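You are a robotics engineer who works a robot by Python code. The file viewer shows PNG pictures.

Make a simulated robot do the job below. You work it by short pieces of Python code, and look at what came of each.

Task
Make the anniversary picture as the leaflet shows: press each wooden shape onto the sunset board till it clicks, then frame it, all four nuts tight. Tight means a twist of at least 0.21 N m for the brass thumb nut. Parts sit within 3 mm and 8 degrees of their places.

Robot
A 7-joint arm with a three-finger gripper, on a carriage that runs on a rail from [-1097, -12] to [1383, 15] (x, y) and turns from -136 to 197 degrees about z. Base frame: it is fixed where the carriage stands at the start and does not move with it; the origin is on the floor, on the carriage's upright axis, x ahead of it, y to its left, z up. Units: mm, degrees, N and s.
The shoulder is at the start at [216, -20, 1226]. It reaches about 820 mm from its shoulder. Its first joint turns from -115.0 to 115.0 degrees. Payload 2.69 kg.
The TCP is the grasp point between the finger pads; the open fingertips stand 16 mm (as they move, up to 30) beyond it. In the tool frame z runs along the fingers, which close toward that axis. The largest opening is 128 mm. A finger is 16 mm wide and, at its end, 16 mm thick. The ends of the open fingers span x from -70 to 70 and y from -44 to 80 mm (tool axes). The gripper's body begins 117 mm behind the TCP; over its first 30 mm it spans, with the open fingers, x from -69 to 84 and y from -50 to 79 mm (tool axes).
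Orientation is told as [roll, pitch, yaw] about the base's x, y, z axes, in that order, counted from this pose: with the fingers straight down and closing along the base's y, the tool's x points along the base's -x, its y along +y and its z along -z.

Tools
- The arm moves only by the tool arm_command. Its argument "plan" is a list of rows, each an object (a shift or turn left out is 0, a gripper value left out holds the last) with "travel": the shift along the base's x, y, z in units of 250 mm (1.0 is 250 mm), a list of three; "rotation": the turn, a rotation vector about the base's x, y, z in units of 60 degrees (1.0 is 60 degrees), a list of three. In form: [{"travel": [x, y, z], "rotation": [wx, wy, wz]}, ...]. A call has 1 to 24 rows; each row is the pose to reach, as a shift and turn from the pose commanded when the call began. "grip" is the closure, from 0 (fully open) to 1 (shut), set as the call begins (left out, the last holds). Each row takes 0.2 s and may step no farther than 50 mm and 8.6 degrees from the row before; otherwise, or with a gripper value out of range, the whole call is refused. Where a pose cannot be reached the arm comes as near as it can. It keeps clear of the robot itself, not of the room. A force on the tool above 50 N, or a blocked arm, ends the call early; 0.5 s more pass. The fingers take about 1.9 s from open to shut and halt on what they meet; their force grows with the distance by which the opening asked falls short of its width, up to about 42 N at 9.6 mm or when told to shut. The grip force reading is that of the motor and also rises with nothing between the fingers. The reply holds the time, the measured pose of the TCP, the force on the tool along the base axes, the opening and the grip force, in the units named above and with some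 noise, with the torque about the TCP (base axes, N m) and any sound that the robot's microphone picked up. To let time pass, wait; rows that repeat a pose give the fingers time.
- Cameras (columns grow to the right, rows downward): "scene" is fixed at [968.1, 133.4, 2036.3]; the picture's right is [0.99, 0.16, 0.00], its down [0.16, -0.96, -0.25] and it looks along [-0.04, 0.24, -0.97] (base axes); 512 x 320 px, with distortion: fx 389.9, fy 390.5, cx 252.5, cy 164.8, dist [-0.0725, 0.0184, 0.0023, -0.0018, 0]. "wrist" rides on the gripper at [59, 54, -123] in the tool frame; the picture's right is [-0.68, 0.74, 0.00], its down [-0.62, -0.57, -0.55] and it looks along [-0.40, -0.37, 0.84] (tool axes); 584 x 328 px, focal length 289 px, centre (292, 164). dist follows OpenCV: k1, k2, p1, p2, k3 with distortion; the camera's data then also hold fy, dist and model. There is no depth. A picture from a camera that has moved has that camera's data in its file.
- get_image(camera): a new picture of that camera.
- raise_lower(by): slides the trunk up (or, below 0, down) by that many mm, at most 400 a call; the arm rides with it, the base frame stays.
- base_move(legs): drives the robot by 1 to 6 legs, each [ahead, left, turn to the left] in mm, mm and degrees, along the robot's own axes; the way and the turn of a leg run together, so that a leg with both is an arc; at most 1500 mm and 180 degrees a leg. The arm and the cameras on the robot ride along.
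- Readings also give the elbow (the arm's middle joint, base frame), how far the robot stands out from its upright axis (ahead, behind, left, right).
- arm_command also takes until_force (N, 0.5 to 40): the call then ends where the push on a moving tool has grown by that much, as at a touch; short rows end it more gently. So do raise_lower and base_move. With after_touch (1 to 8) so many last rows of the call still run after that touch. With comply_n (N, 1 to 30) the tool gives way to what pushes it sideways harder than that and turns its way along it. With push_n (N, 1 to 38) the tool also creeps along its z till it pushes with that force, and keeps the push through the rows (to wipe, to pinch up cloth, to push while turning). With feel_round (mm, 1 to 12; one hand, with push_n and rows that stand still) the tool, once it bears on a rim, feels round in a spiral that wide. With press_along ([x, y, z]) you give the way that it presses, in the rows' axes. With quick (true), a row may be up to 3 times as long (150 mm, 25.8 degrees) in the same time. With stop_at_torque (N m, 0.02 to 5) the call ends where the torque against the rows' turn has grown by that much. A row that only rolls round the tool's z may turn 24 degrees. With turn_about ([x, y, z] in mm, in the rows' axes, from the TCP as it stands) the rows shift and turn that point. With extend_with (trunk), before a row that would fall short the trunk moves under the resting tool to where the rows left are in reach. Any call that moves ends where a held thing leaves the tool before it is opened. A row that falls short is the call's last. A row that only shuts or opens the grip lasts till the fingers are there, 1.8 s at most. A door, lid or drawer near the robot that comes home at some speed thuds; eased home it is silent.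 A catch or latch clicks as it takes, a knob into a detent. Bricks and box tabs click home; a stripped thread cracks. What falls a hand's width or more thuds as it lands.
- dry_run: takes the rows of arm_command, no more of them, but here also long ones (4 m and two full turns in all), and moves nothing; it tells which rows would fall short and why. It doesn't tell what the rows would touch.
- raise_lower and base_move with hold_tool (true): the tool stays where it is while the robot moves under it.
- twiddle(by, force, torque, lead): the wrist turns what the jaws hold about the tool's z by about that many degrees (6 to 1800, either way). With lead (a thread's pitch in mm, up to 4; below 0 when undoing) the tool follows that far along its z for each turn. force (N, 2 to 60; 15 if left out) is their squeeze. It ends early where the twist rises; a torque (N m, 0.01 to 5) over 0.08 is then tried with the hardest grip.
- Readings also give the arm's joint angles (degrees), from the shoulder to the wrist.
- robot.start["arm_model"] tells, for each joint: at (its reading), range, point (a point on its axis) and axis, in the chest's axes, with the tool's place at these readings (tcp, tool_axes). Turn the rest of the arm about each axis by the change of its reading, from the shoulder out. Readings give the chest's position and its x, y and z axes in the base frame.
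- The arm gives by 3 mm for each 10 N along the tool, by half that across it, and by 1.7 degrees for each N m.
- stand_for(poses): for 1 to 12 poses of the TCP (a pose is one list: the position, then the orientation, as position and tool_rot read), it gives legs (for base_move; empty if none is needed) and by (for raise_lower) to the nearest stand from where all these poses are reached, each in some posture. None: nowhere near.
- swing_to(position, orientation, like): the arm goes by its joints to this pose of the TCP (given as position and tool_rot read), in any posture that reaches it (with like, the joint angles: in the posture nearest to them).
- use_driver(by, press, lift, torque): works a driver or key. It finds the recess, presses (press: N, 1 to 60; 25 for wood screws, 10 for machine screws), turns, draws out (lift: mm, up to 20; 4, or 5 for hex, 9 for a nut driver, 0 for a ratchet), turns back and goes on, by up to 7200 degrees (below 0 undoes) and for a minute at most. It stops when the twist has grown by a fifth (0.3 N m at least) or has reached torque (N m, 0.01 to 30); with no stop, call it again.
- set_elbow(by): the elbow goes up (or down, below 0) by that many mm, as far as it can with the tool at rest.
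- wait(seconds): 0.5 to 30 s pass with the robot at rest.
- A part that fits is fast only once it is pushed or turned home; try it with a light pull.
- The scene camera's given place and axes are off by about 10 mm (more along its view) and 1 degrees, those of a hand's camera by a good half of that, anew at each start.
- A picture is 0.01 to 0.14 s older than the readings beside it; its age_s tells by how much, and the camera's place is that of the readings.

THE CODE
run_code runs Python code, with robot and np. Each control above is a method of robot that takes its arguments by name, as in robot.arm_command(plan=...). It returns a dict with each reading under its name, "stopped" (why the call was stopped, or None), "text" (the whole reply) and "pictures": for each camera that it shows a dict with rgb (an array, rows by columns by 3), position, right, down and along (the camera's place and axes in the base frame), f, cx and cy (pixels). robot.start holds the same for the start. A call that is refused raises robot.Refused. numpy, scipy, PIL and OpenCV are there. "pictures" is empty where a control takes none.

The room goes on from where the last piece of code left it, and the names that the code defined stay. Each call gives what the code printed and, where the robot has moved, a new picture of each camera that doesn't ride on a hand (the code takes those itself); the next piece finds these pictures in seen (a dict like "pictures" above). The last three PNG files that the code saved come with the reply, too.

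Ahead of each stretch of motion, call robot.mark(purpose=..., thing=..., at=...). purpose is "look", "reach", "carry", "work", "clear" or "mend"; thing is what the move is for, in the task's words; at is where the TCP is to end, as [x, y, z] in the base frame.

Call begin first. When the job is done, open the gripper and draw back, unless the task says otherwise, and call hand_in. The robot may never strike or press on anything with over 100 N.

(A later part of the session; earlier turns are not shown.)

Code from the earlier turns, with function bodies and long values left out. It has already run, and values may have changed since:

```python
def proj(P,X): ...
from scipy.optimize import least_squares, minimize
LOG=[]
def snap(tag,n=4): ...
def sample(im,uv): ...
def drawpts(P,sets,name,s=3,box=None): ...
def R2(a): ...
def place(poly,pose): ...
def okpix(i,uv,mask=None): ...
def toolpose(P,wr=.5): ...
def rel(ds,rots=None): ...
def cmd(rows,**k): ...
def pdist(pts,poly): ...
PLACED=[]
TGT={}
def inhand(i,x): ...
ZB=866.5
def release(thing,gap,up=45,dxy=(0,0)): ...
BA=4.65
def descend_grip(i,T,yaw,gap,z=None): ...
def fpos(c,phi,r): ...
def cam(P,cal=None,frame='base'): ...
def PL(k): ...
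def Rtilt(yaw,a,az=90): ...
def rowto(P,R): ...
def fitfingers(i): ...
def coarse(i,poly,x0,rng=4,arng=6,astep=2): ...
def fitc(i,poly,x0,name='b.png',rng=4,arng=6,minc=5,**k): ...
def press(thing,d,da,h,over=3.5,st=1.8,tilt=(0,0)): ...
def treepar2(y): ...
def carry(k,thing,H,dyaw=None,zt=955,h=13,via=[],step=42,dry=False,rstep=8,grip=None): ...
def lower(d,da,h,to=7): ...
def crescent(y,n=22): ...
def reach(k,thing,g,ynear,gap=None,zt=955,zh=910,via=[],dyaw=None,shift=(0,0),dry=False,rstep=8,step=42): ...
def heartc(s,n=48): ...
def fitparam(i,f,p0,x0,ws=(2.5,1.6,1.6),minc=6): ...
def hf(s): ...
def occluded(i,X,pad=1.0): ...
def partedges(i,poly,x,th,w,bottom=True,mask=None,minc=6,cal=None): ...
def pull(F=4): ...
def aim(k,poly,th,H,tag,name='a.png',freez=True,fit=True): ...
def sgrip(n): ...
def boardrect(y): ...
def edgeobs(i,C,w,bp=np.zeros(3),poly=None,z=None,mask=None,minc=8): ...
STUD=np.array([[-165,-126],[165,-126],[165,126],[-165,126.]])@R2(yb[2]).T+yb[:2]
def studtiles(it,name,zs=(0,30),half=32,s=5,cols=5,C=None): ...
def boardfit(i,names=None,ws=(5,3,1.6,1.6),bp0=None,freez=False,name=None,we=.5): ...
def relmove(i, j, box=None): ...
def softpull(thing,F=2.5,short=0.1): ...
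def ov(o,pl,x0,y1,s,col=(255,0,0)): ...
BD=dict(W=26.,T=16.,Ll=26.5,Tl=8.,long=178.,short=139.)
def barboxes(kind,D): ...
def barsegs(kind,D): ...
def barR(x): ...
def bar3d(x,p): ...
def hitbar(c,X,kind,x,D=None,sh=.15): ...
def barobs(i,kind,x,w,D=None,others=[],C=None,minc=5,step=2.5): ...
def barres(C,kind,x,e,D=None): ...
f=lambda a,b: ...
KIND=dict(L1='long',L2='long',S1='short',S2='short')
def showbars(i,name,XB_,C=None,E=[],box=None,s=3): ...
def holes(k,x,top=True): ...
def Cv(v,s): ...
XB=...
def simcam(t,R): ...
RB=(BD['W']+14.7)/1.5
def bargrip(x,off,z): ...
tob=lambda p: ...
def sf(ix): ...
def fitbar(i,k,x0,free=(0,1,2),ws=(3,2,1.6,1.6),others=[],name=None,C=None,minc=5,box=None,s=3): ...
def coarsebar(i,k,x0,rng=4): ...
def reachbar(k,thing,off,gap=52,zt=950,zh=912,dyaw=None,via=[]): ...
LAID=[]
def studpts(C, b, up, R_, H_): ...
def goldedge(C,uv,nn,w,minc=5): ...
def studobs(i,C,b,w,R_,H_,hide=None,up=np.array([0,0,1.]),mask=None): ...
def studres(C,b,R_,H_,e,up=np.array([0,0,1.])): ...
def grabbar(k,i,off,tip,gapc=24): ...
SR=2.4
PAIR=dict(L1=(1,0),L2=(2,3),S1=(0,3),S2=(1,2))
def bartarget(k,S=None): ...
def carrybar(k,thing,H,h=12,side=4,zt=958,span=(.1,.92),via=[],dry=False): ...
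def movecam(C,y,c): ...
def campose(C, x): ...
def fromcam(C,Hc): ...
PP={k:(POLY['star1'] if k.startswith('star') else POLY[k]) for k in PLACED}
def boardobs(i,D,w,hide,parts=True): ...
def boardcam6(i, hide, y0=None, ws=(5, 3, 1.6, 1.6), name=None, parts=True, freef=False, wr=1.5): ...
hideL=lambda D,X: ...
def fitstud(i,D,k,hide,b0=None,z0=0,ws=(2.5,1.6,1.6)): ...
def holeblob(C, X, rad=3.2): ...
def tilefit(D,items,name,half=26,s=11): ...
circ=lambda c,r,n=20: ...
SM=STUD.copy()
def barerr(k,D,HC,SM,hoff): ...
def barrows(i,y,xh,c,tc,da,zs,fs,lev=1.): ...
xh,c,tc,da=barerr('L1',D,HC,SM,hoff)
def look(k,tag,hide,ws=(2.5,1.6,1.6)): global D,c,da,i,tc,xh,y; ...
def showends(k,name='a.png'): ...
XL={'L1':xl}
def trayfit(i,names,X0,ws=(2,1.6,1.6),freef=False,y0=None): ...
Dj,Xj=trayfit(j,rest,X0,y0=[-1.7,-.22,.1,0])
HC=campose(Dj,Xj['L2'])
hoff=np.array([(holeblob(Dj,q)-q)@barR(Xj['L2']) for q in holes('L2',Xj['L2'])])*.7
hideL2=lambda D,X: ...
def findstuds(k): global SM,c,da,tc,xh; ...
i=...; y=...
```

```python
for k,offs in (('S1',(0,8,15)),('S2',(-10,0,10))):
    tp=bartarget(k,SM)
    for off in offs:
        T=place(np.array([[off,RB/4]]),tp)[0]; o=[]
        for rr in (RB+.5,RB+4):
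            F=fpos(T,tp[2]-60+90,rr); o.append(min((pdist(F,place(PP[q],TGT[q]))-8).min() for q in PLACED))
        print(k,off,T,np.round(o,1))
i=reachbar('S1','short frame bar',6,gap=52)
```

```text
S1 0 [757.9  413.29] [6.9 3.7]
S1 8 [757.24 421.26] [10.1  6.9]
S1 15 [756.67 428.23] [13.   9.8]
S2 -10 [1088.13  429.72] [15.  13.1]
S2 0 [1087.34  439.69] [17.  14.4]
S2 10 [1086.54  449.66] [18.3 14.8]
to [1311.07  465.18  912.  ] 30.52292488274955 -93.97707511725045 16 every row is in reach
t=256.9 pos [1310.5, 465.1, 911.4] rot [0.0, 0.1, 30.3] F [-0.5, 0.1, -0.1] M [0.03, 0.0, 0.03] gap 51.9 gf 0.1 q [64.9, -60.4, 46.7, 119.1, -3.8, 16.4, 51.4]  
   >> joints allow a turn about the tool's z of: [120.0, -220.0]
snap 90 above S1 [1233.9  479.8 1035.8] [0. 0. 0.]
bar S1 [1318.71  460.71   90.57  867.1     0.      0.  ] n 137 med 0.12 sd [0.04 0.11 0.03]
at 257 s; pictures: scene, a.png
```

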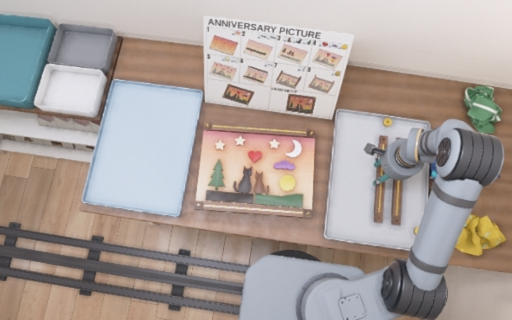

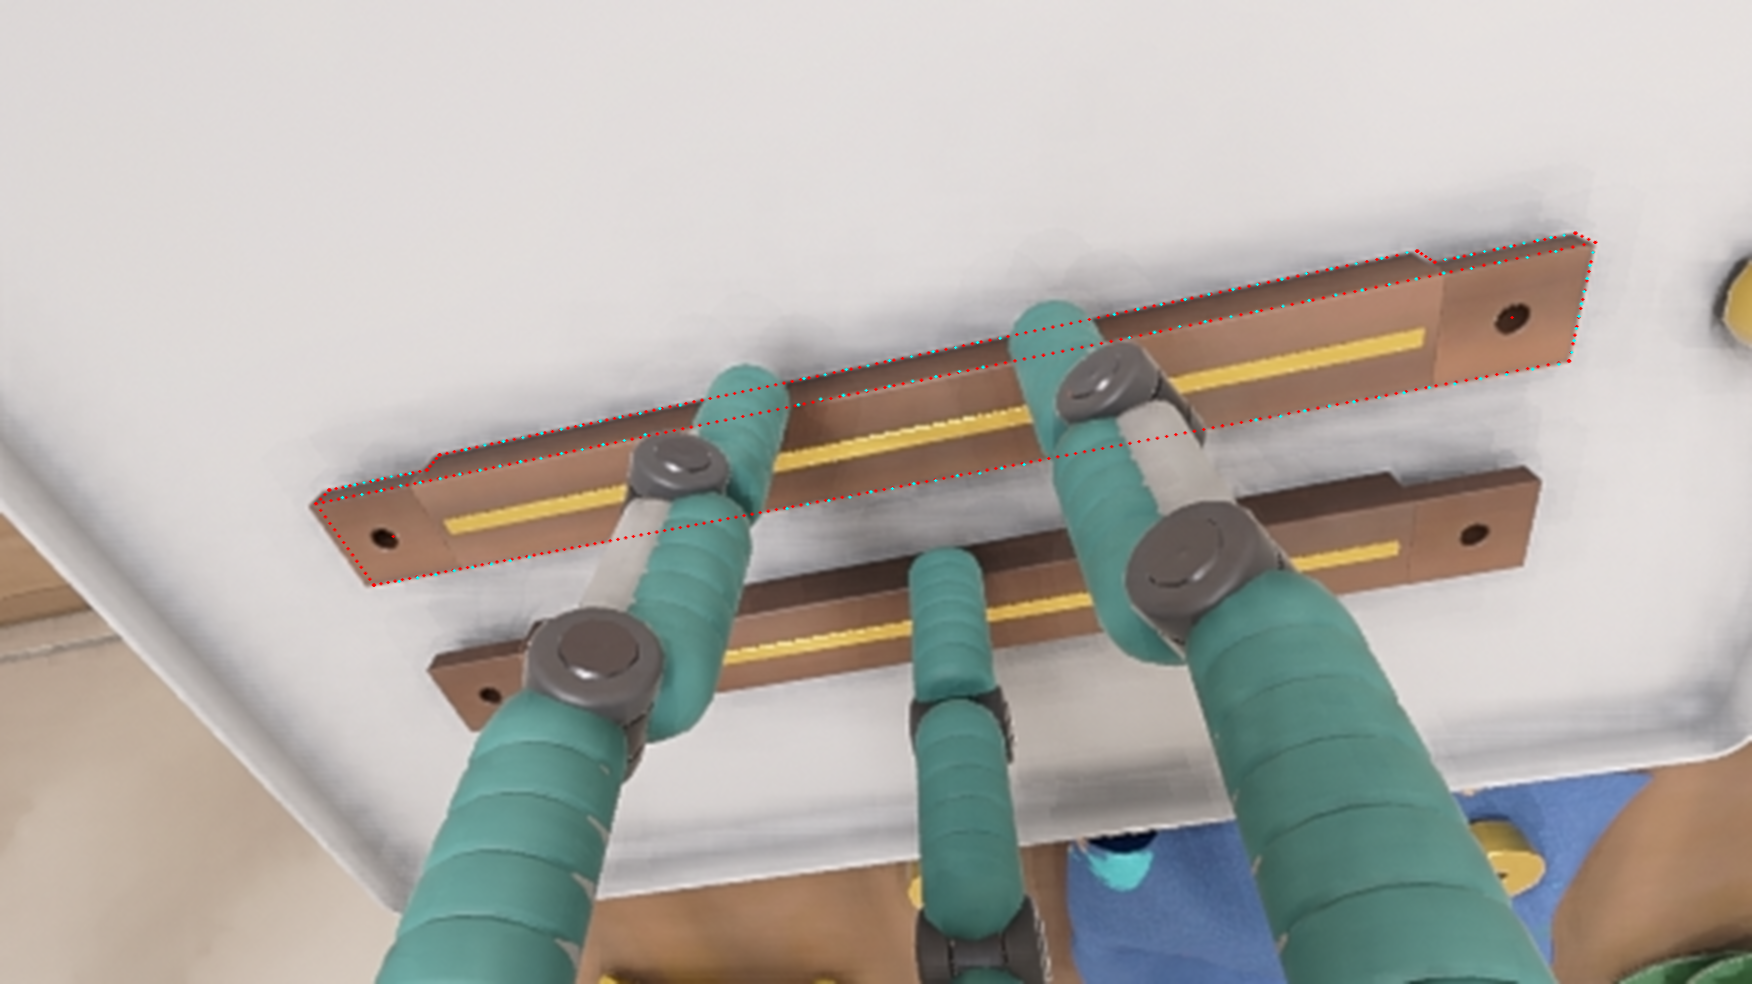

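```python
rest=['S1','S2']
X0={'S1':XB['S1']+[-.6,-1,0,0,0,0],'S2':XB['S1']+[54,-.3,0,0,0,0]}
Di,Xa=trayfit(i,rest,X0,ws=(3,2,1.6,1.6),y0=[-1.5,-.2,0,0]); dzc=(Di['position']-cam(i)['position'])[2]; print(dzc)
XB['S1']=Xa['S1']; XB['S2']=Xa['S2']
def grabbar2(k,i,off,tip,dzc,rest):
    global HC,hoff,Xj,Dj
    T,yaw=bargrip(XB[k],off,854.3+tip+30-dzc); T[:2]=place(np.array([[off,RB/4+.8]]),XB[k])[0]
    r=descend_grip(i,T[:2],yaw,24,T[2])
    P=snap(k+' gripped',5); j=len(LOG)-1
    x=fitbar(j,k,coarsebar(j,k,XB[k]+[0,0,0,-dzc,0,0],2.25),free=(0,1,2,3,4),ws=(3,2,1.6,1.6),others=[(KIND[q],XB[q]) for q in rest if q!=k],name='a.png')
    X0={q:XB[q]+np.r_[(x-XB[k])[:2]*[0,1],0,0,0,0] for q in rest}; X0[k]=x
    Dj,Xj=trayfit(j,rest,X0,ws=(3,2,1.6,1.6),y0=[867.1-x[3],-x[4],0,0]); HC=campose(Dj,Xj[k])
    hoff=np.array([(holeblob(Dj,q)-q)@barR(Xj[k]) for q in holes(k,Xj[k])])*.7
    H=inhand(j,fromcam(cam(j),HC)); print('hoff',hoff,'H',H[0],'tips above bar bottom %.1f'%(H[0][2]+BD['T']-30)); return H
H=grabbar2('S1',i,6,3.2,dzc,rest)
```

```text
tray view 90 dz,rx,ry,f [-1.38 -0.1   0.07 -0.  ] n 237 med 0.07 sd [0.09 0.13 0.1  0.  ] {'S1': array([1317.98,  459.45,   90.62]), 'S2': array([1372.69,  459.97,   90.63])}
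-1.2908495052085982
t=258.1 pos [1309.9, 466.3, 888.8] rot [0.1, 0.1, 30.8] F [0.1, -0.1, -0.7] M [-0.02, 0.0, 0.0] gap 51.9 gf 0.0 q [66.8, -63.1, 51.8, 116.2, -3.3, 14.0, 52.4]  
   >> joints allow a turn about the tool's z of: [120.0, -220.0]
t=259.0 pos [1310.1, 466.3, 888.8] rot [0.1, 0.1, 30.8] F [0.4, -0.2, 0.0] M [0.01, -0.03, 0.02] gap 37.9 gf 37.2 q [66.7, -63.1, 51.8, 116.2, -3.4, 14.0, 52.6]  
   >> mean force: [0.13, 0.14, -0.21]
   >> joints allow a turn about the tool's z of: [120.0, -220.0]
snap 91 S1 gripped [1230.4  481.4 1011.9] [0. 0. 0.]
bar S1 [1316.65  459.59   90.82  868.33    0.18    0.  ] n 146 med 0.09 sd [0.07 0.56 0.15 0.12 0.24]
tray view 91 dz,rx,ry,f [-1.23 -0.17 -0.09 -0.  ] n 238 med 0.10 sd [0.08 0.12 0.08 0.  ] {'S1': array([1316.7 ,  459.57,   90.81]), 'S2': array([1372.71,  460.21,   90.64])}
hoff [[-0.27 -0.05  0.  ]
 [ 0.23 -0.16  0.  ]] H [-2.21 -9.15 20.34] tips above bar bottom 3.1
at 259 s; pictures: scene, a.png
```

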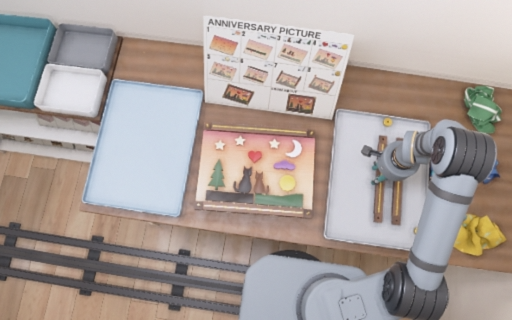

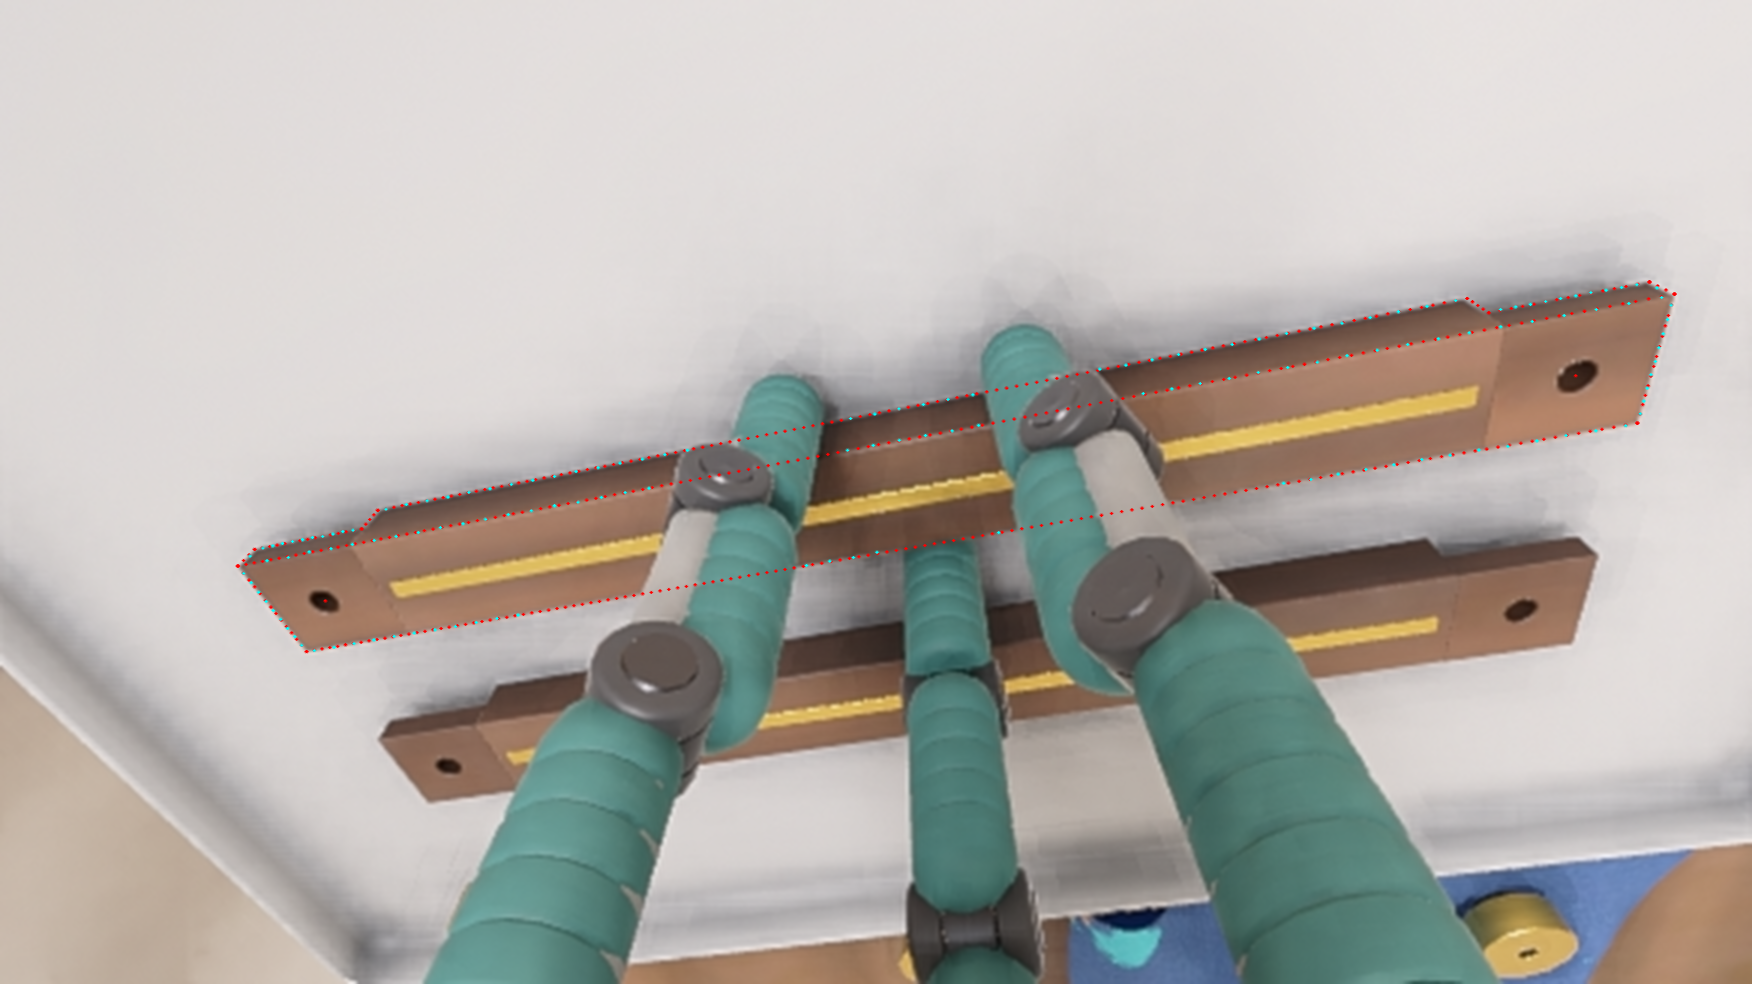

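```python
SH=25.4
r=carrybar('S1','short frame bar',H,side=11,h=12,zt=952)
if r:
    P=snap('S1 over studs',5); i=len(LOG)-1
    def hideS(D,X):
        o=hitbar(D['position'],X,'short',fromcam(D,HC),sh=-1)
        for q in LAID: o|=hitbar(D['position'],X,KIND[q],XL[q],sh=-1.5)
        return o
    D,y=boardcam6(i,hideS,name='b.png')
```

```text
to [767.51 420.24 930.06] 34.61804350933579 3.81804350933578 20 every row is in reach
[[1310.  466.  903.  869.  321.  999.]
 [1309.  466.  931.  897.  320.  999.]
 [1283.  464.  951.  918.  318.  999.]
 [1249.  461.  952.  918.  315.  999.]
 [1214.  458.  952.  918.  312.  999.]
 [1179.  455.  952.  918.  309.  999.]
 [1144.  452.  952.  918.  306.   79.]
 [1109.  449.  952.  918.  303.   81.]
 [1074.  446.  952.  918.  300.   84.]
 [1039.  443.  952.  918.  297.   87.]
 [1004.  440.  952.  918.  294.   90.]
 [ 969.  437.  952.  918.  291.   92.]
 [ 934.  434.  952.  918.  289.   95.]
 [ 899.  431.  952.  918.  286.   98.]
 [ 864.  428.  952.  918.  283.  101.]
 [ 829.  425.  952.  918.  280.  104.]
 [ 794.  423.  952.  918.  277.  107.]
 [ 768.  420.  944.  910.  275.  104.]
 [ 768.  420.  930.  897.  274.   96.]
 [ 768.  420.  930.  897.  274.   96.]]
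t=263.4 pos [766.3, 419.6, 930.5] rot [0.1, -0.1, 34.6] F [1.1, 0.5, -0.7] M [0.02, -0.01, 0.0] gap 37.8 gf 42.1 q [4.5, -68.2, 57.1, 83.5, -12.1, 45.8, 108.0]  
   >> joints allow a turn about the tool's z of: [60.0, -280.0]
snap 92 S1 over studs [ 687.1  427.6 1054.1] [0. 0. 0.]
board view 92 [ 1.73  0.26 -2.   -0.07 -0.08  0.04 -0.  ] n 333 med 0.13 sd [0.06 0.15 0.24 0.05 0.06 0.03 0.  ]
at 263 s; pictures: scene, b.png
```

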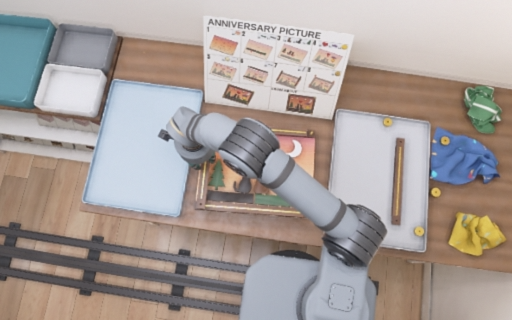

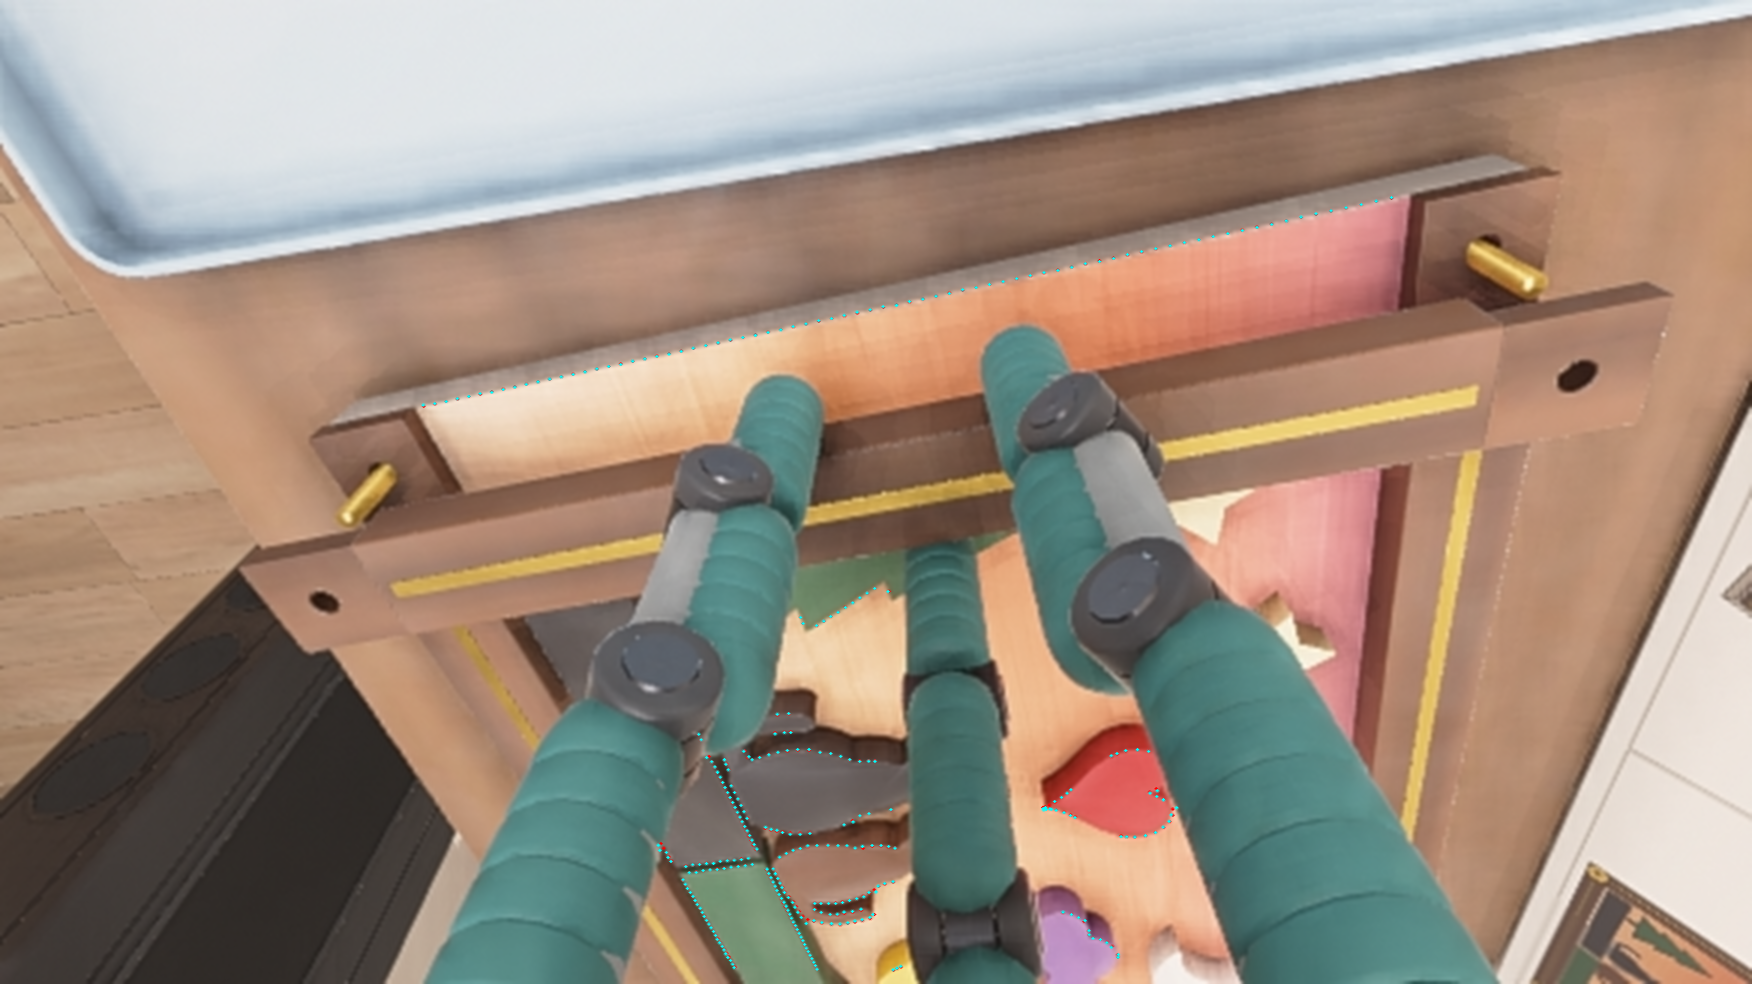

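```python
def framecam(i,held,y0,ws=(2.5,1.6,1.6),adjust=False,name=None,hide2=None):
    C=cam(i); c=toolpose(LOG[i])[0]; y=np.array(y0,float)[:6]; X={q:XL[q].copy() for q in LAID}
    mk=lambda y: movecam(C,y,c)
    for w in ws:
        D=mk(y); hb=[(KIND[held],fromcam(D,HC))] if held else []
        def hide(Q):
            o=np.zeros(len(Q),bool)
            for kk,xx in hb+[(KIND[q],X[q]) for q in LAID]: o|=hitbar(D['position'],Q,kk,xx,sh=-1.3)
            return o|hide2(D,Q) if hide2 else o
        O=boardobs(i,D,w,hide); E={q:barobs(i,KIND[q],X[q],w,C=D,others=hb+[(KIND[u],X[u]) for u in LAID if u!=q]) for q in LAID}; L=[q for q in LAID if E[q]]
        if hide2:
            for q in L:
                e=E[q]; S=barsegs(KIND[q],BD); ok=~hide2(D,bar3d(X[q],S[e['k'],0]*(1-e['t'])+S[e['k'],1]*e['t']))
                for u in ('k','t','uv','nn'): e[u]=e[u][ok]
            L=[q for q in L if len(E[q]['k'])]
        def xs(z,n,q): return XL[q]+np.r_[z[6+4*n:10+4*n],0,0] if adjust else X[q]
        def res(z):
            D=mk(z[:6]); return np.r_[np.concatenate([((proj(D,o['X'])-o['uv'])*o['nn']).sum(1) for o in O]+[barres(D,KIND[q],xs(z,n,q),E[q]) for n,q in enumerate(L)]),z[3:5]*1.5,z[6:]*np.tile([1,1,5,3],len(L)) if adjust else []]
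        s=least_squares(res,np.r_[y,np.concatenate([(X[q]-XL[q])[:4] for q in L]) if adjust else []],loss='cauchy',f_scale=max(.4,w/4)); y=s.x[:6]
        if adjust:
            for n,q in enumerate(L): X[q]=xs(s.x,n,q)
    print('frame view',i,y,'n',len(s.fun),'med %.2f'%np.median(np.abs(s.fun)),'sd',(np.sqrt(np.diag(np.linalg.pinv(s.jac.T@s.jac)))*.3)[:6],{q:(X[q]-XL[q])[:4] for q in L} if adjust else '')
    if adjust: XL.update(X)
    D=mk(y)
    if name: drawpts(D,[(o['uv'],(0,255,255)) for o in O]+[(E[q]['uv'],(255,0,0)) for q in L],name)
    return D,y
XL['L1'][5]=0
D,y=framecam(i,'S1',y,adjust=True,name='b.png')
def findstuds(k):
    global SM,xh,c,tc,da
    xh=fromcam(D,HC); items=[]; hs=holes(k,xh)
    def hide(X):
        return hitbar(D['position'],X,KIND[k],xh,sh=-.8)|(X[:,2]<ZB+8.5)
    for n,q in enumerate(PAIR[k]):
        yy,es=fitstud(i,D,q,hide,b0=SM[q]); print('moved',yy-SM[q]); SM[q]=yy; print('blob',(holeblob(D,hs[n])-hs[n])@barR(xh))
        items.append((proj(D,np.r_[yy,ZB+24])[0],[(proj(D,studpts(D,np.r_[yy,ZB],np.array([0,0,1.]),SR,SH)[0]),(255,0,0)),(es['uv'],(0,255,255)),(proj(D,circ(hs[n],3.2)),(0,255,0))]))
    print('stud spacing',np.linalg.norm(np.diff(SM[list(PAIR[k])],axis=0))); tilefit(D,items,'a.png',half=36,s=11); xh,c,tc,da=barerr(k,D,HC,SM,hoff)
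findstuds('S1')
print('long bar holes',holes('L1',XL['L1']),holes('L2',XL['L2']))
```

```text
frame view 92 [ 1.66  0.15 -1.62 -0.01  0.    0.07] n 469 med 0.12 sd [0.05 0.13 0.2  0.05 0.05 0.03] {'L1': array([ 0.15,  0.34, -0.13, -0.02]), 'L2': array([ 0.92, -0.55, -0.03, -0.07])}
stud 0 [775.55 288.38] off [0.47 0.87] n [12  0  3] med 0.14
moved [0.6  0.71]
blob [-0.4 -0.3  0. ]
stud 3 [753.21 538.72] off [-1.21  0.21] n [10  0  4] med 0.60
moved [-0.97 -1.29]
blob [ 0.31 -0.19 -0.  ]
stud spacing 251.33961281094025
hole-stud [10.19 -1.48] [12.35 -0.13] above tips [10.23 11.47] tilt [0.28 0.05] da 0.51
long bar holes [[1103.85  314.22  872.88]
 [ 774.93  287.63  872.88]] [[1083.48  566.16  872.98]
 [ 754.53  539.81  872.98]]
at 263 s; pictures: b.png, a.png
```

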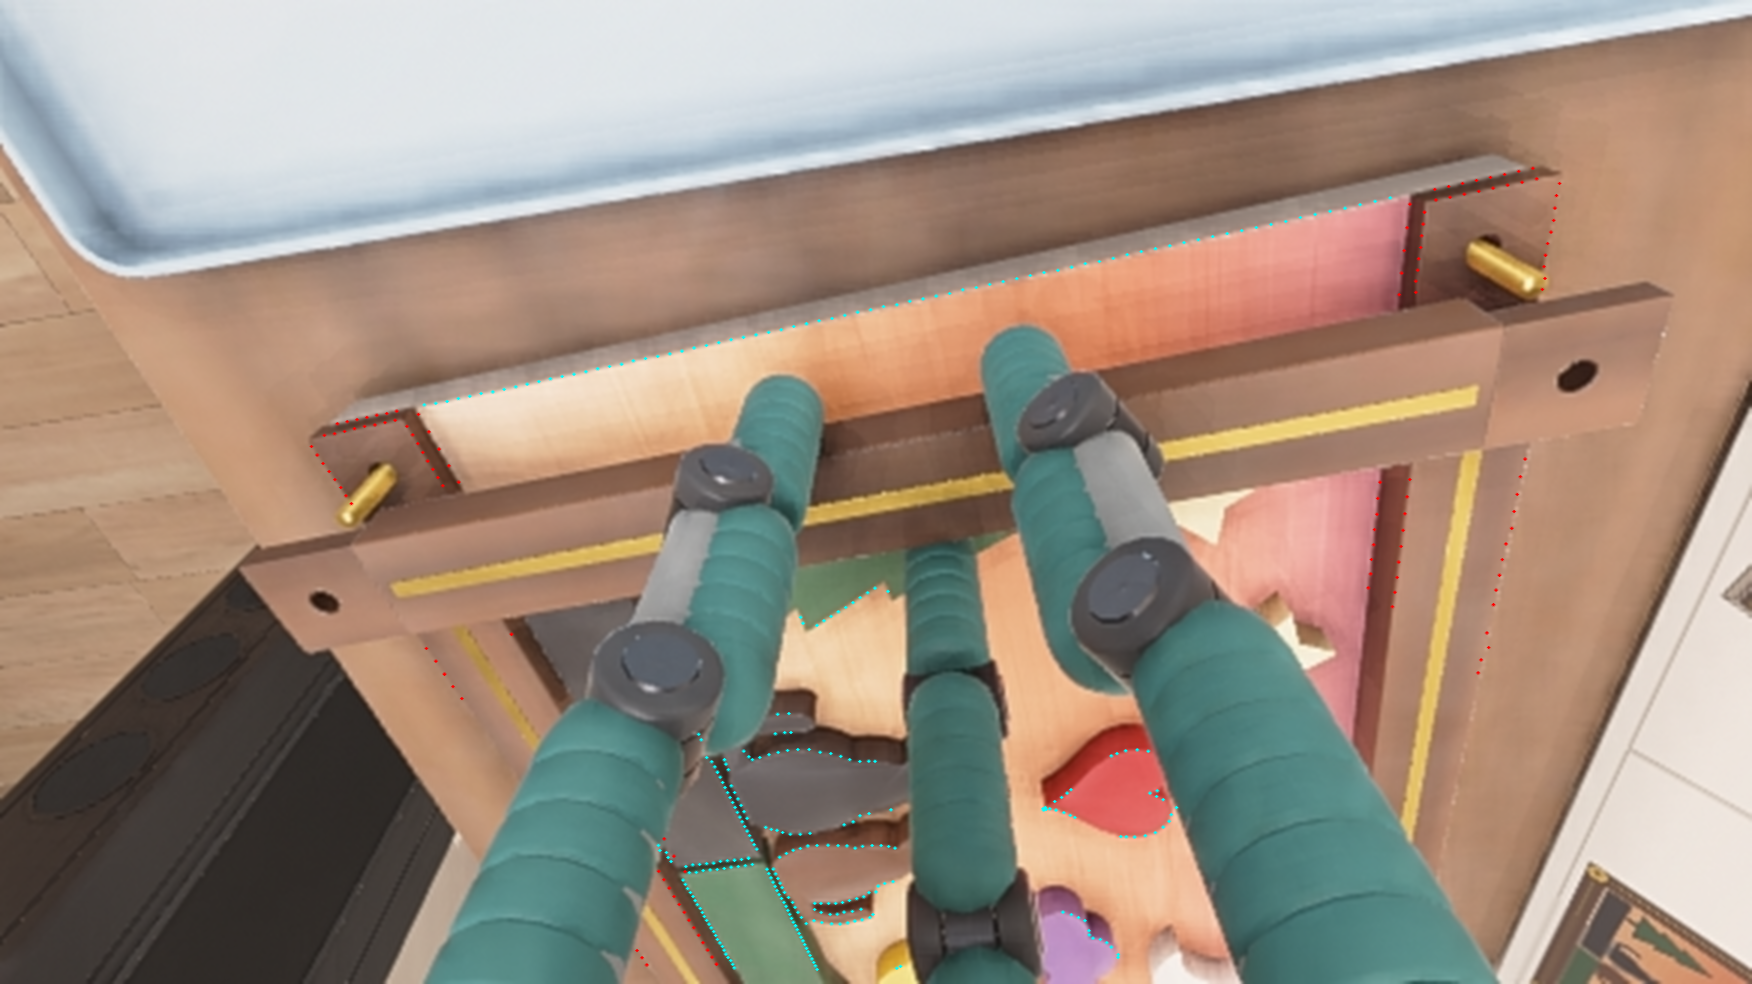

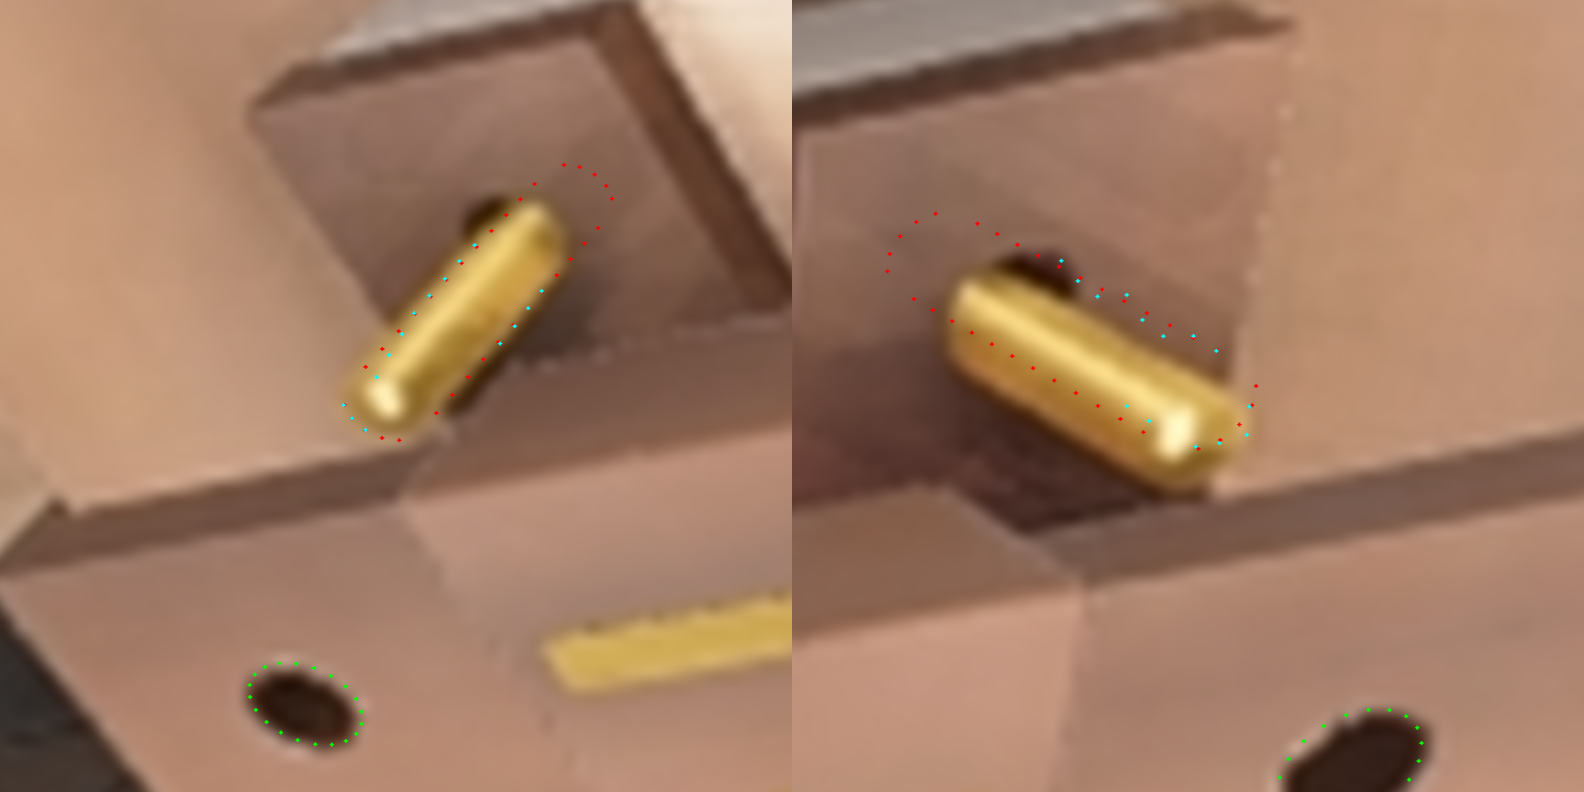

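```python
from scipy.ndimage import gaussian_filter1d as g1
def goldmap(C):
    im=C['rgb'].astype(np.float32); g=(im[...,1]-im[...,2]); return g
def signededge(gm,uv,nout,w,minc=3):
    t=np.arange(-w-1.5,w+1.51,.25); tg=np.c_[-nout[:,1],nout[:,0]]; im=np.repeat(gm[...,None],3,2)
    col=sum(sample(im,uv[:,None]+nout[:,None]*t[None,:,None]+tg[:,None]*o) for o in (-.7,0,.7))[...,0]/3
    g=-g1(col,2.2,axis=1,order=1)*4; sc=g*np.exp(-.5*(t/(w*1.5))**2); sc[:,np.abs(t)>w]=-1
    j=np.clip(sc.argmax(1),1,len(t)-2); k=np.arange(len(j)); a,b,c=g[k,j-1],g[k,j],g[k,j+1]
    return t[j]+np.clip(.25*.5*(a-c)/np.minimum(a-2*b+c,-1e-6),-.3,.3),b>minc
def fitstud(i,D,k,hide,b0=None,ws=(5,3,1.6,1.6),freeR=True):
    y=np.r_[(STUD[k] if b0 is None else b0),SR]; gm=goldmap(D); up=np.array([0,0,1.])
    for w in ws:
        P,Tg,ID=studpts(D,np.r_[y[:2],ZB],up,y[2],SH); uv=proj(D,P); tg=proj(D,P+Tg*.5)-uv; nn=np.c_[tg[:,1],-tg[:,0]]; nn/=np.linalg.norm(nn,axis=1,keepdims=True)
        ax=proj(D,np.c_[np.tile(y[:2],(len(P),1)),P[:,2]]); nn*=np.sign(((uv-ax)*nn).sum(1))[:,None]
        ii=np.where(okpix(i,uv)&~hide(P))[0]
        if not len(ii): return None,None
        off,good=signededge(gm,uv[ii],nn[ii],w); ii=ii[good]; es=dict(ii=ii,uv=uv[ii]+nn[ii]*off[good,None],nn=nn[ii],id=ID[ii])
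        s=least_squares(lambda z:np.r_[studres(D,np.r_[z[:2],ZB],z[2],SH,es),(z[2]-SR)*(2 if w<3 else 30),(z[:2]-y[:2])*.05],y,loss='cauchy',f_scale=max(.4,w/3)); y=s.x
    print('stud',k,y,'off',(y[:2]-STUD[k])@R2(BA),'n',np.bincount(es['id'],minlength=3),'med %.2f'%np.median(np.abs(s.fun))); return y[:2],es
SM[0]=[774.96,287.66]; SM[3]=[754.6,539.6]
findstuds('S1')
```

```text
stud 0 [775.26 288.55   2.57] off [0.19 1.07] n [12  0  3] med 0.06
moved [0.3  0.89]
blob [-0.4 -0.3  0. ]
stud 3 [754.93 538.45   2.54] off [ 0.48 -0.2 ] n [16  0  5] med 0.08
moved [ 0.33 -1.15]
blob [ 0.31 -0.19 -0.  ]
stud spacing 250.72282765594463
hole-stud [10.49 -1.66] [10.64  0.14] above tips [10.23 11.47] tilt [0.28 0.05] da 0.07
at 263 s; pictures: a.png
```

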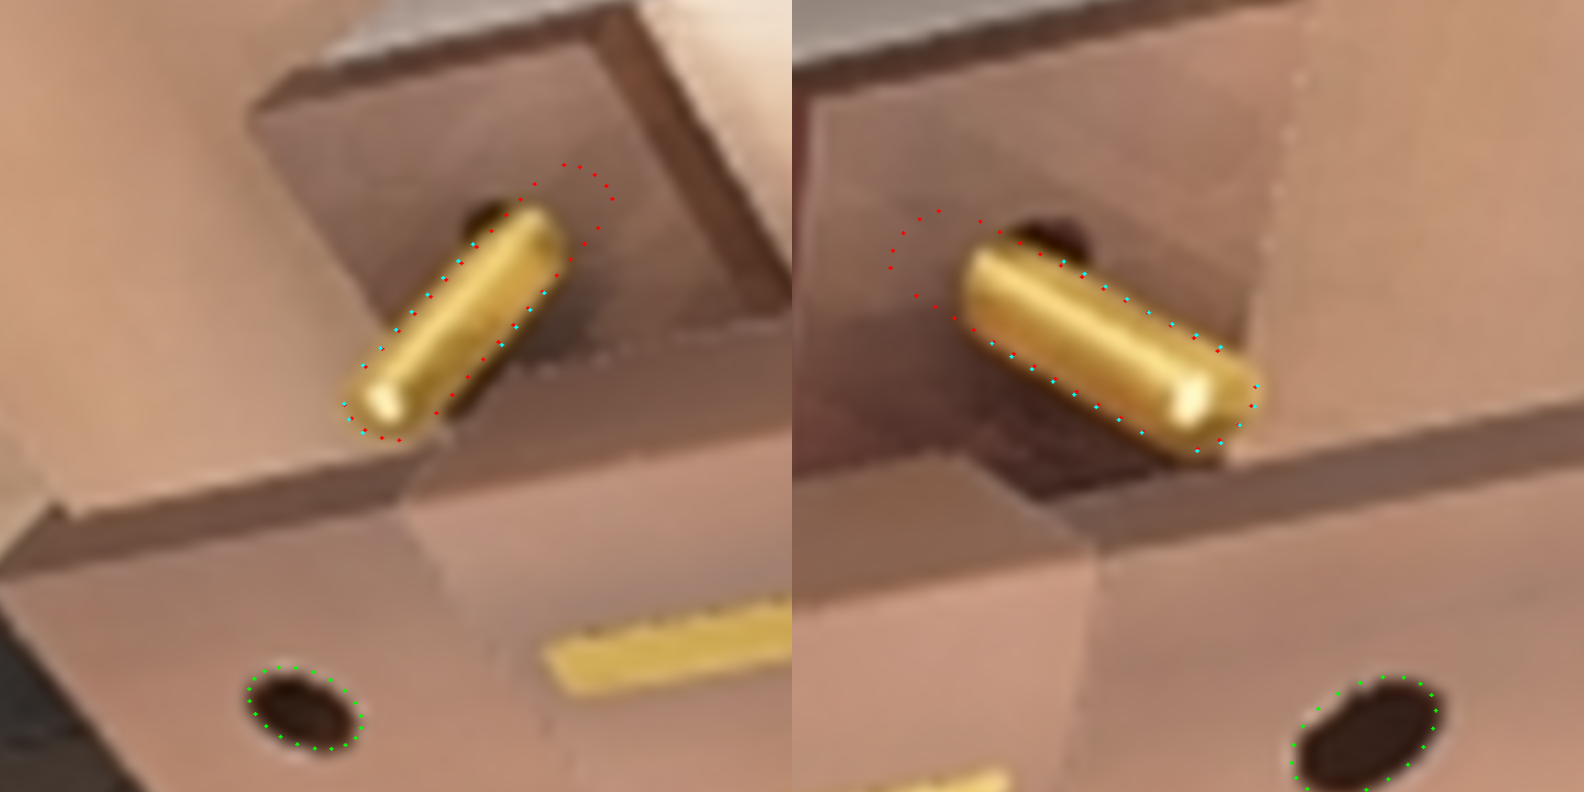

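```python
def tiespacing(k):
    global xh,c,tc,da
    hb=holes(k,xh,top=False)+hoff@barR(xh).T; L=np.linalg.norm(hb[1]-hb[0]); q=list(PAIR[k]); c0=D['position'][:2]
    s=L/np.linalg.norm(np.diff(SM[q],axis=0)); SM[q]=c0+(SM[q]-c0)*s; print('scale',s,'tip height',SH-(s-1)*(D['position'][2]-ZB-SH),SM[q]); xh,c,tc,da=barerr(k,D,HC,SM,hoff)
tiespacing('S1'); SH=25.0
def lookS(k,tag,ws=(3,1.6,1.6)):
    global i,D,y,xh,c,tc,da
    P=snap(tag,5); i=len(LOG)-1; D,y=framecam(i,k,y,ws=ws); xh,c,tc,da=barerr(k,D,HC,SM,hoff)
dz=c[2]-(ZB+SH+2.6)
r=cmd(barrows(i,y,xh,c,tc,da,[-dz*.15,-dz*.5,-dz*.85,-dz,-dz],[.45,.9,1,1,1])); lookS('S1','S1 close'); showends('S1')
```

```text
scale 1.0071234557348159 tip height 24.262642086859316 [[775.94 287.57]
 [755.46 539.25]]
hole-stud [ 9.81 -0.68] [10.1  -0.66] above tips [10.23 11.47] tilt [0.28 0.05] da 0.07
t=264.4 pos [756.8, 420.9, 921.4] rot [-0.3, 0.2, 34.5] F [0.2, -0.1, -0.8] M [-0.02, 0.02, -0.02] gap 37.8 gf 42.1 q [4.2, -68.0, 60.1, 79.0, -12.2, 48.0, 107.1]  
   >> joints allow a turn about the tool's z of: [60.0, -270.0]
snap 93 S1 close [ 678.   430.6 1044.9] [0. 0. 0.]
frame view 93 [ 0.76 -0.32 -1.44 -0.05 -0.04  0.07] n 426 med 0.18 sd [0.04 0.12 0.07 0.05 0.02 0.03] 
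hole-stud [-0.11  0.41] [0.07 0.43] above tips [3.   1.99] tilt [-0.23 -0.05] da 0.04
at 264 s; pictures: scene, a.png
```

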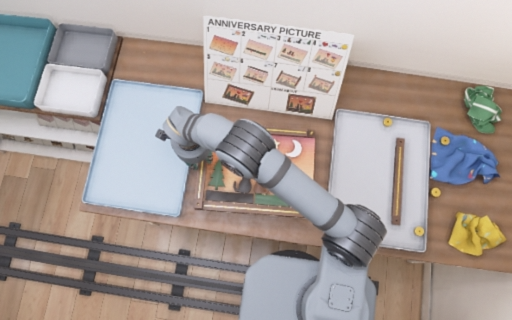

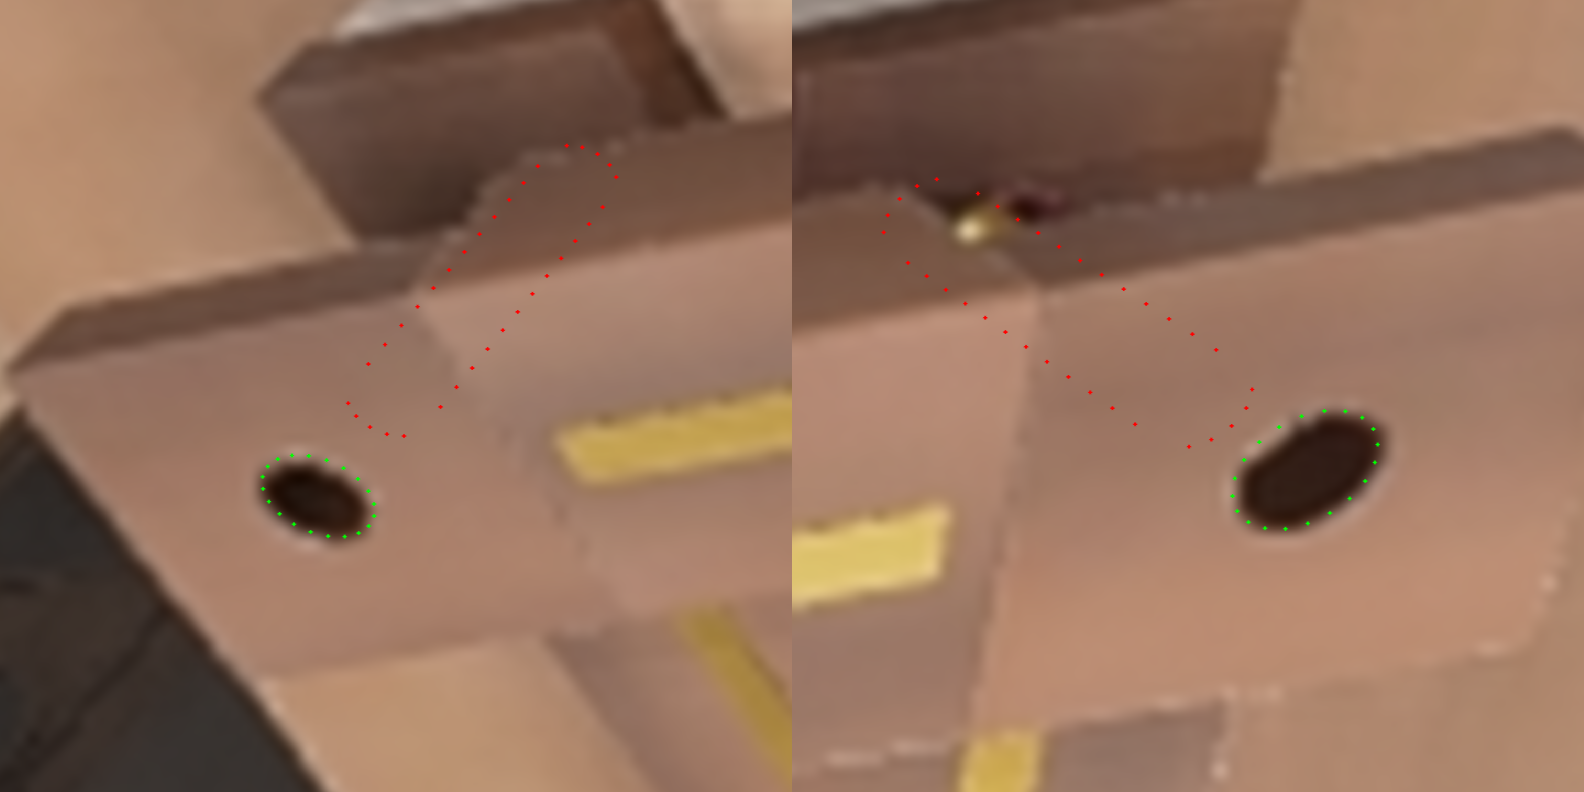

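```python
r=cmd(rel([[-.1,-.35,z] for z in (-1.5,-3,-5,-7,-9.5,-12,-12)]),until_force=3); lookS('S1','S1 entering'); showends('S1')
```

```text
t=266.0 pos [756.9, 421.4, 909.3] rot [-0.3, 0.2, 34.5] F [-0.3, 0.3, -0.7] M [0.01, 0.0, -0.01] gap 37.8 gf 41.7 q [4.2, -68.0, 61.7, 78.6, -11.7, 46.5, 107.5]  
   >> joints allow a turn about the tool's z of: [60.0, -280.0]
snap 94 S1 entering [ 677.7  430.4 1033.2] [0. 0. 0.]
frame view 94 [-0.15 -0.14 -1.33 -0.11 -0.24  0.14] n 370 med 0.21 sd [0.05 0.12 0.09 0.04 0.03 0.03] 
hole-stud [-1.14  0.65] [-0.87  0.67] above tips [-8.69 -9.92] tilt [-0.26 -0.23] da 0.06
at 266 s; pictures: scene, a.png
```

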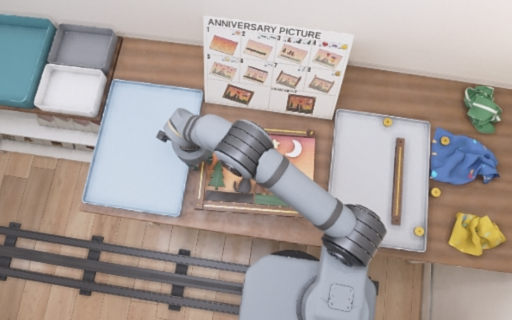

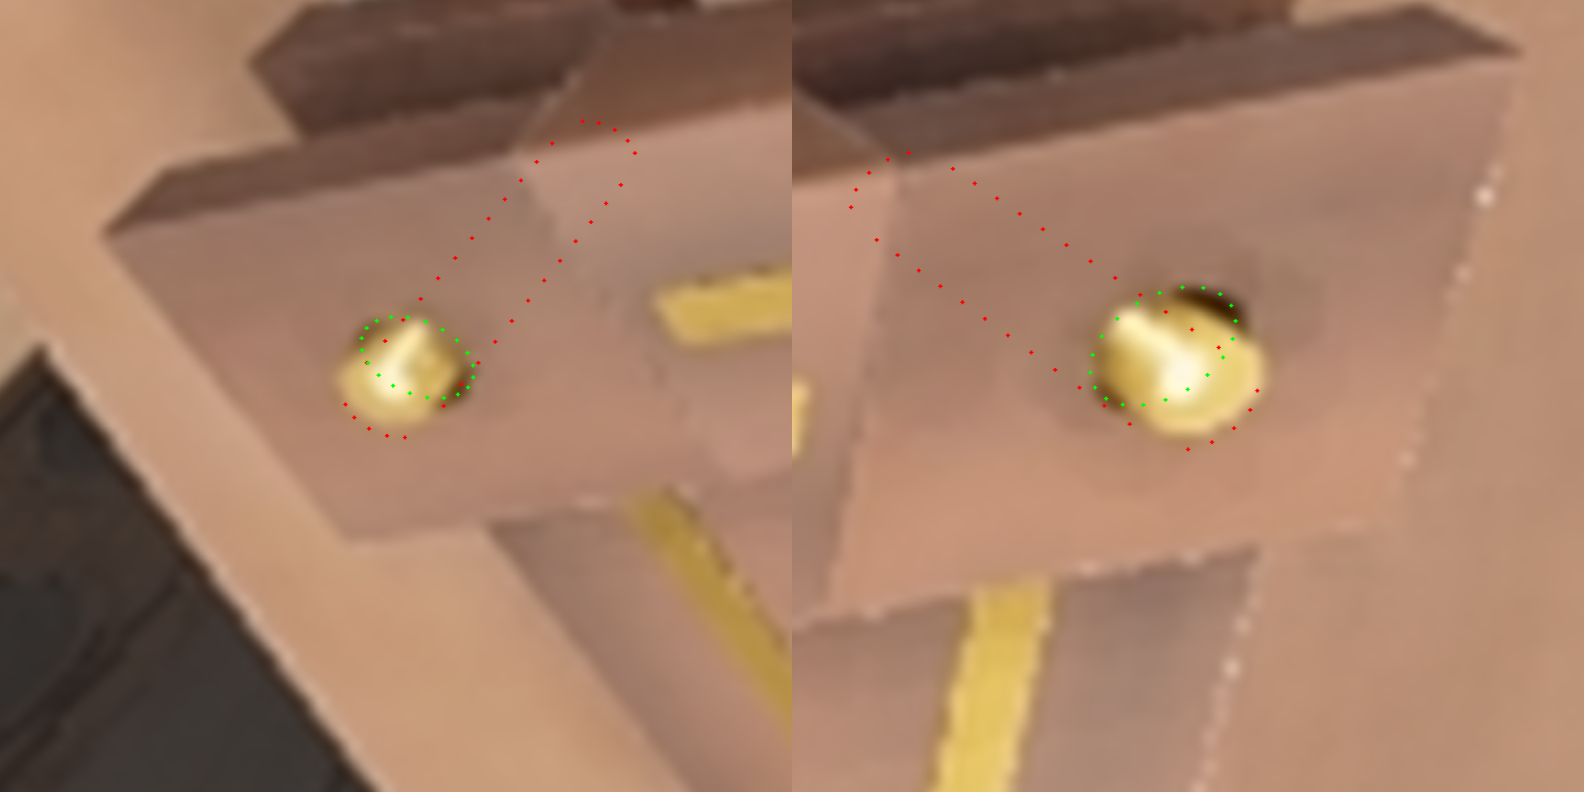

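```python
r=cmd(rel([[0,-.2,z] for z in (-3,-6,-8,-10,-11.5,-11.5)]),until_force=5)
lookS('S1','S1 down'); print('top above board',xh[3]-ZB)
if xh[3]-ZB<14.6:
    XL['S1']=np.r_[xh[:4],0,0]; LAID.append('S1')
    r=release('short frame bar',45,48)
    P=snap('S1 laid',5); i=len(LOG)-1
    D,y=framecam(i,None,y,ws=(4,2.5,1.6,1.6),adjust=True); print({q:XL[q][3]-ZB for q in LAID}); showbars(i,'a.png',XL,C=D)
```

```text
t=267.3 pos [756.6, 420.7, 905.7] rot [0.0, -0.3, 34.7] F [-0.4, 0.0, 0.9] M [0.18, -0.02, 0.0] gap 37.8 gf 42.0 q [3.9, -68.0, 62.3, 78.5, -12.5, 45.9, 108.6] STOP stopped in row 4: the force on the tool changed by as much as was asked; the commanded pose now lies on the row's line, as far along as the tool got
   >> joints allow a turn about the tool's z of: [60.0, -280.0]
   >> stopped in row 4: the force on the tool changed by as much as was asked; the commanded pose now lies on the row's line, as far along as the tool got
snap 95 S1 down [ 677.2  429.1 1028.6] [0. 0. 0.]
frame view 95 [ 0.63  0.44 -1.46 -0.09 -0.12 -0.11] n 308 med 0.20 sd [0.06 0.12 0.08 0.05 0.03 0.03] 
hole-stud [-0.29  1.2 ] [-0.    1.23] above tips [-13.9  -12.83] tilt [ 0.28 -0.41] da 0.07
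top above board 17.452308176077736
at 267 s; pictures: scene
```

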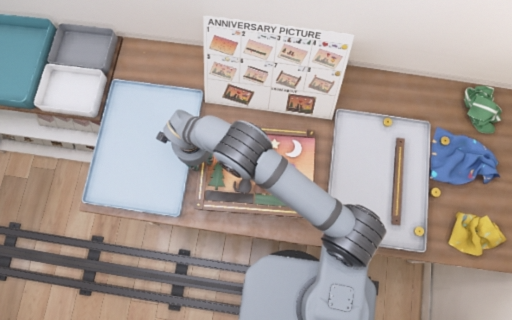

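```python
showends('S1'); showbars(i,'b.png',{**XL,'S1':xh},C=D,box=(440,60,584,200),s=8)
x2=fitbar(i,'S1',xh,free=(0,1,2,3,4),ws=(1.6,1.6),C=D); print(x2-xh)
```

```text
bar S1 [765.27 412.43  94.65 884.37   1.59  -0.41] n 126 med 0.14 sd [0.4  1.26 0.22 0.6  0.38]
[-0.13 -2.18  0.04  0.42  1.31  0.  ]
at 267 s; pictures: a.png, b.png
```

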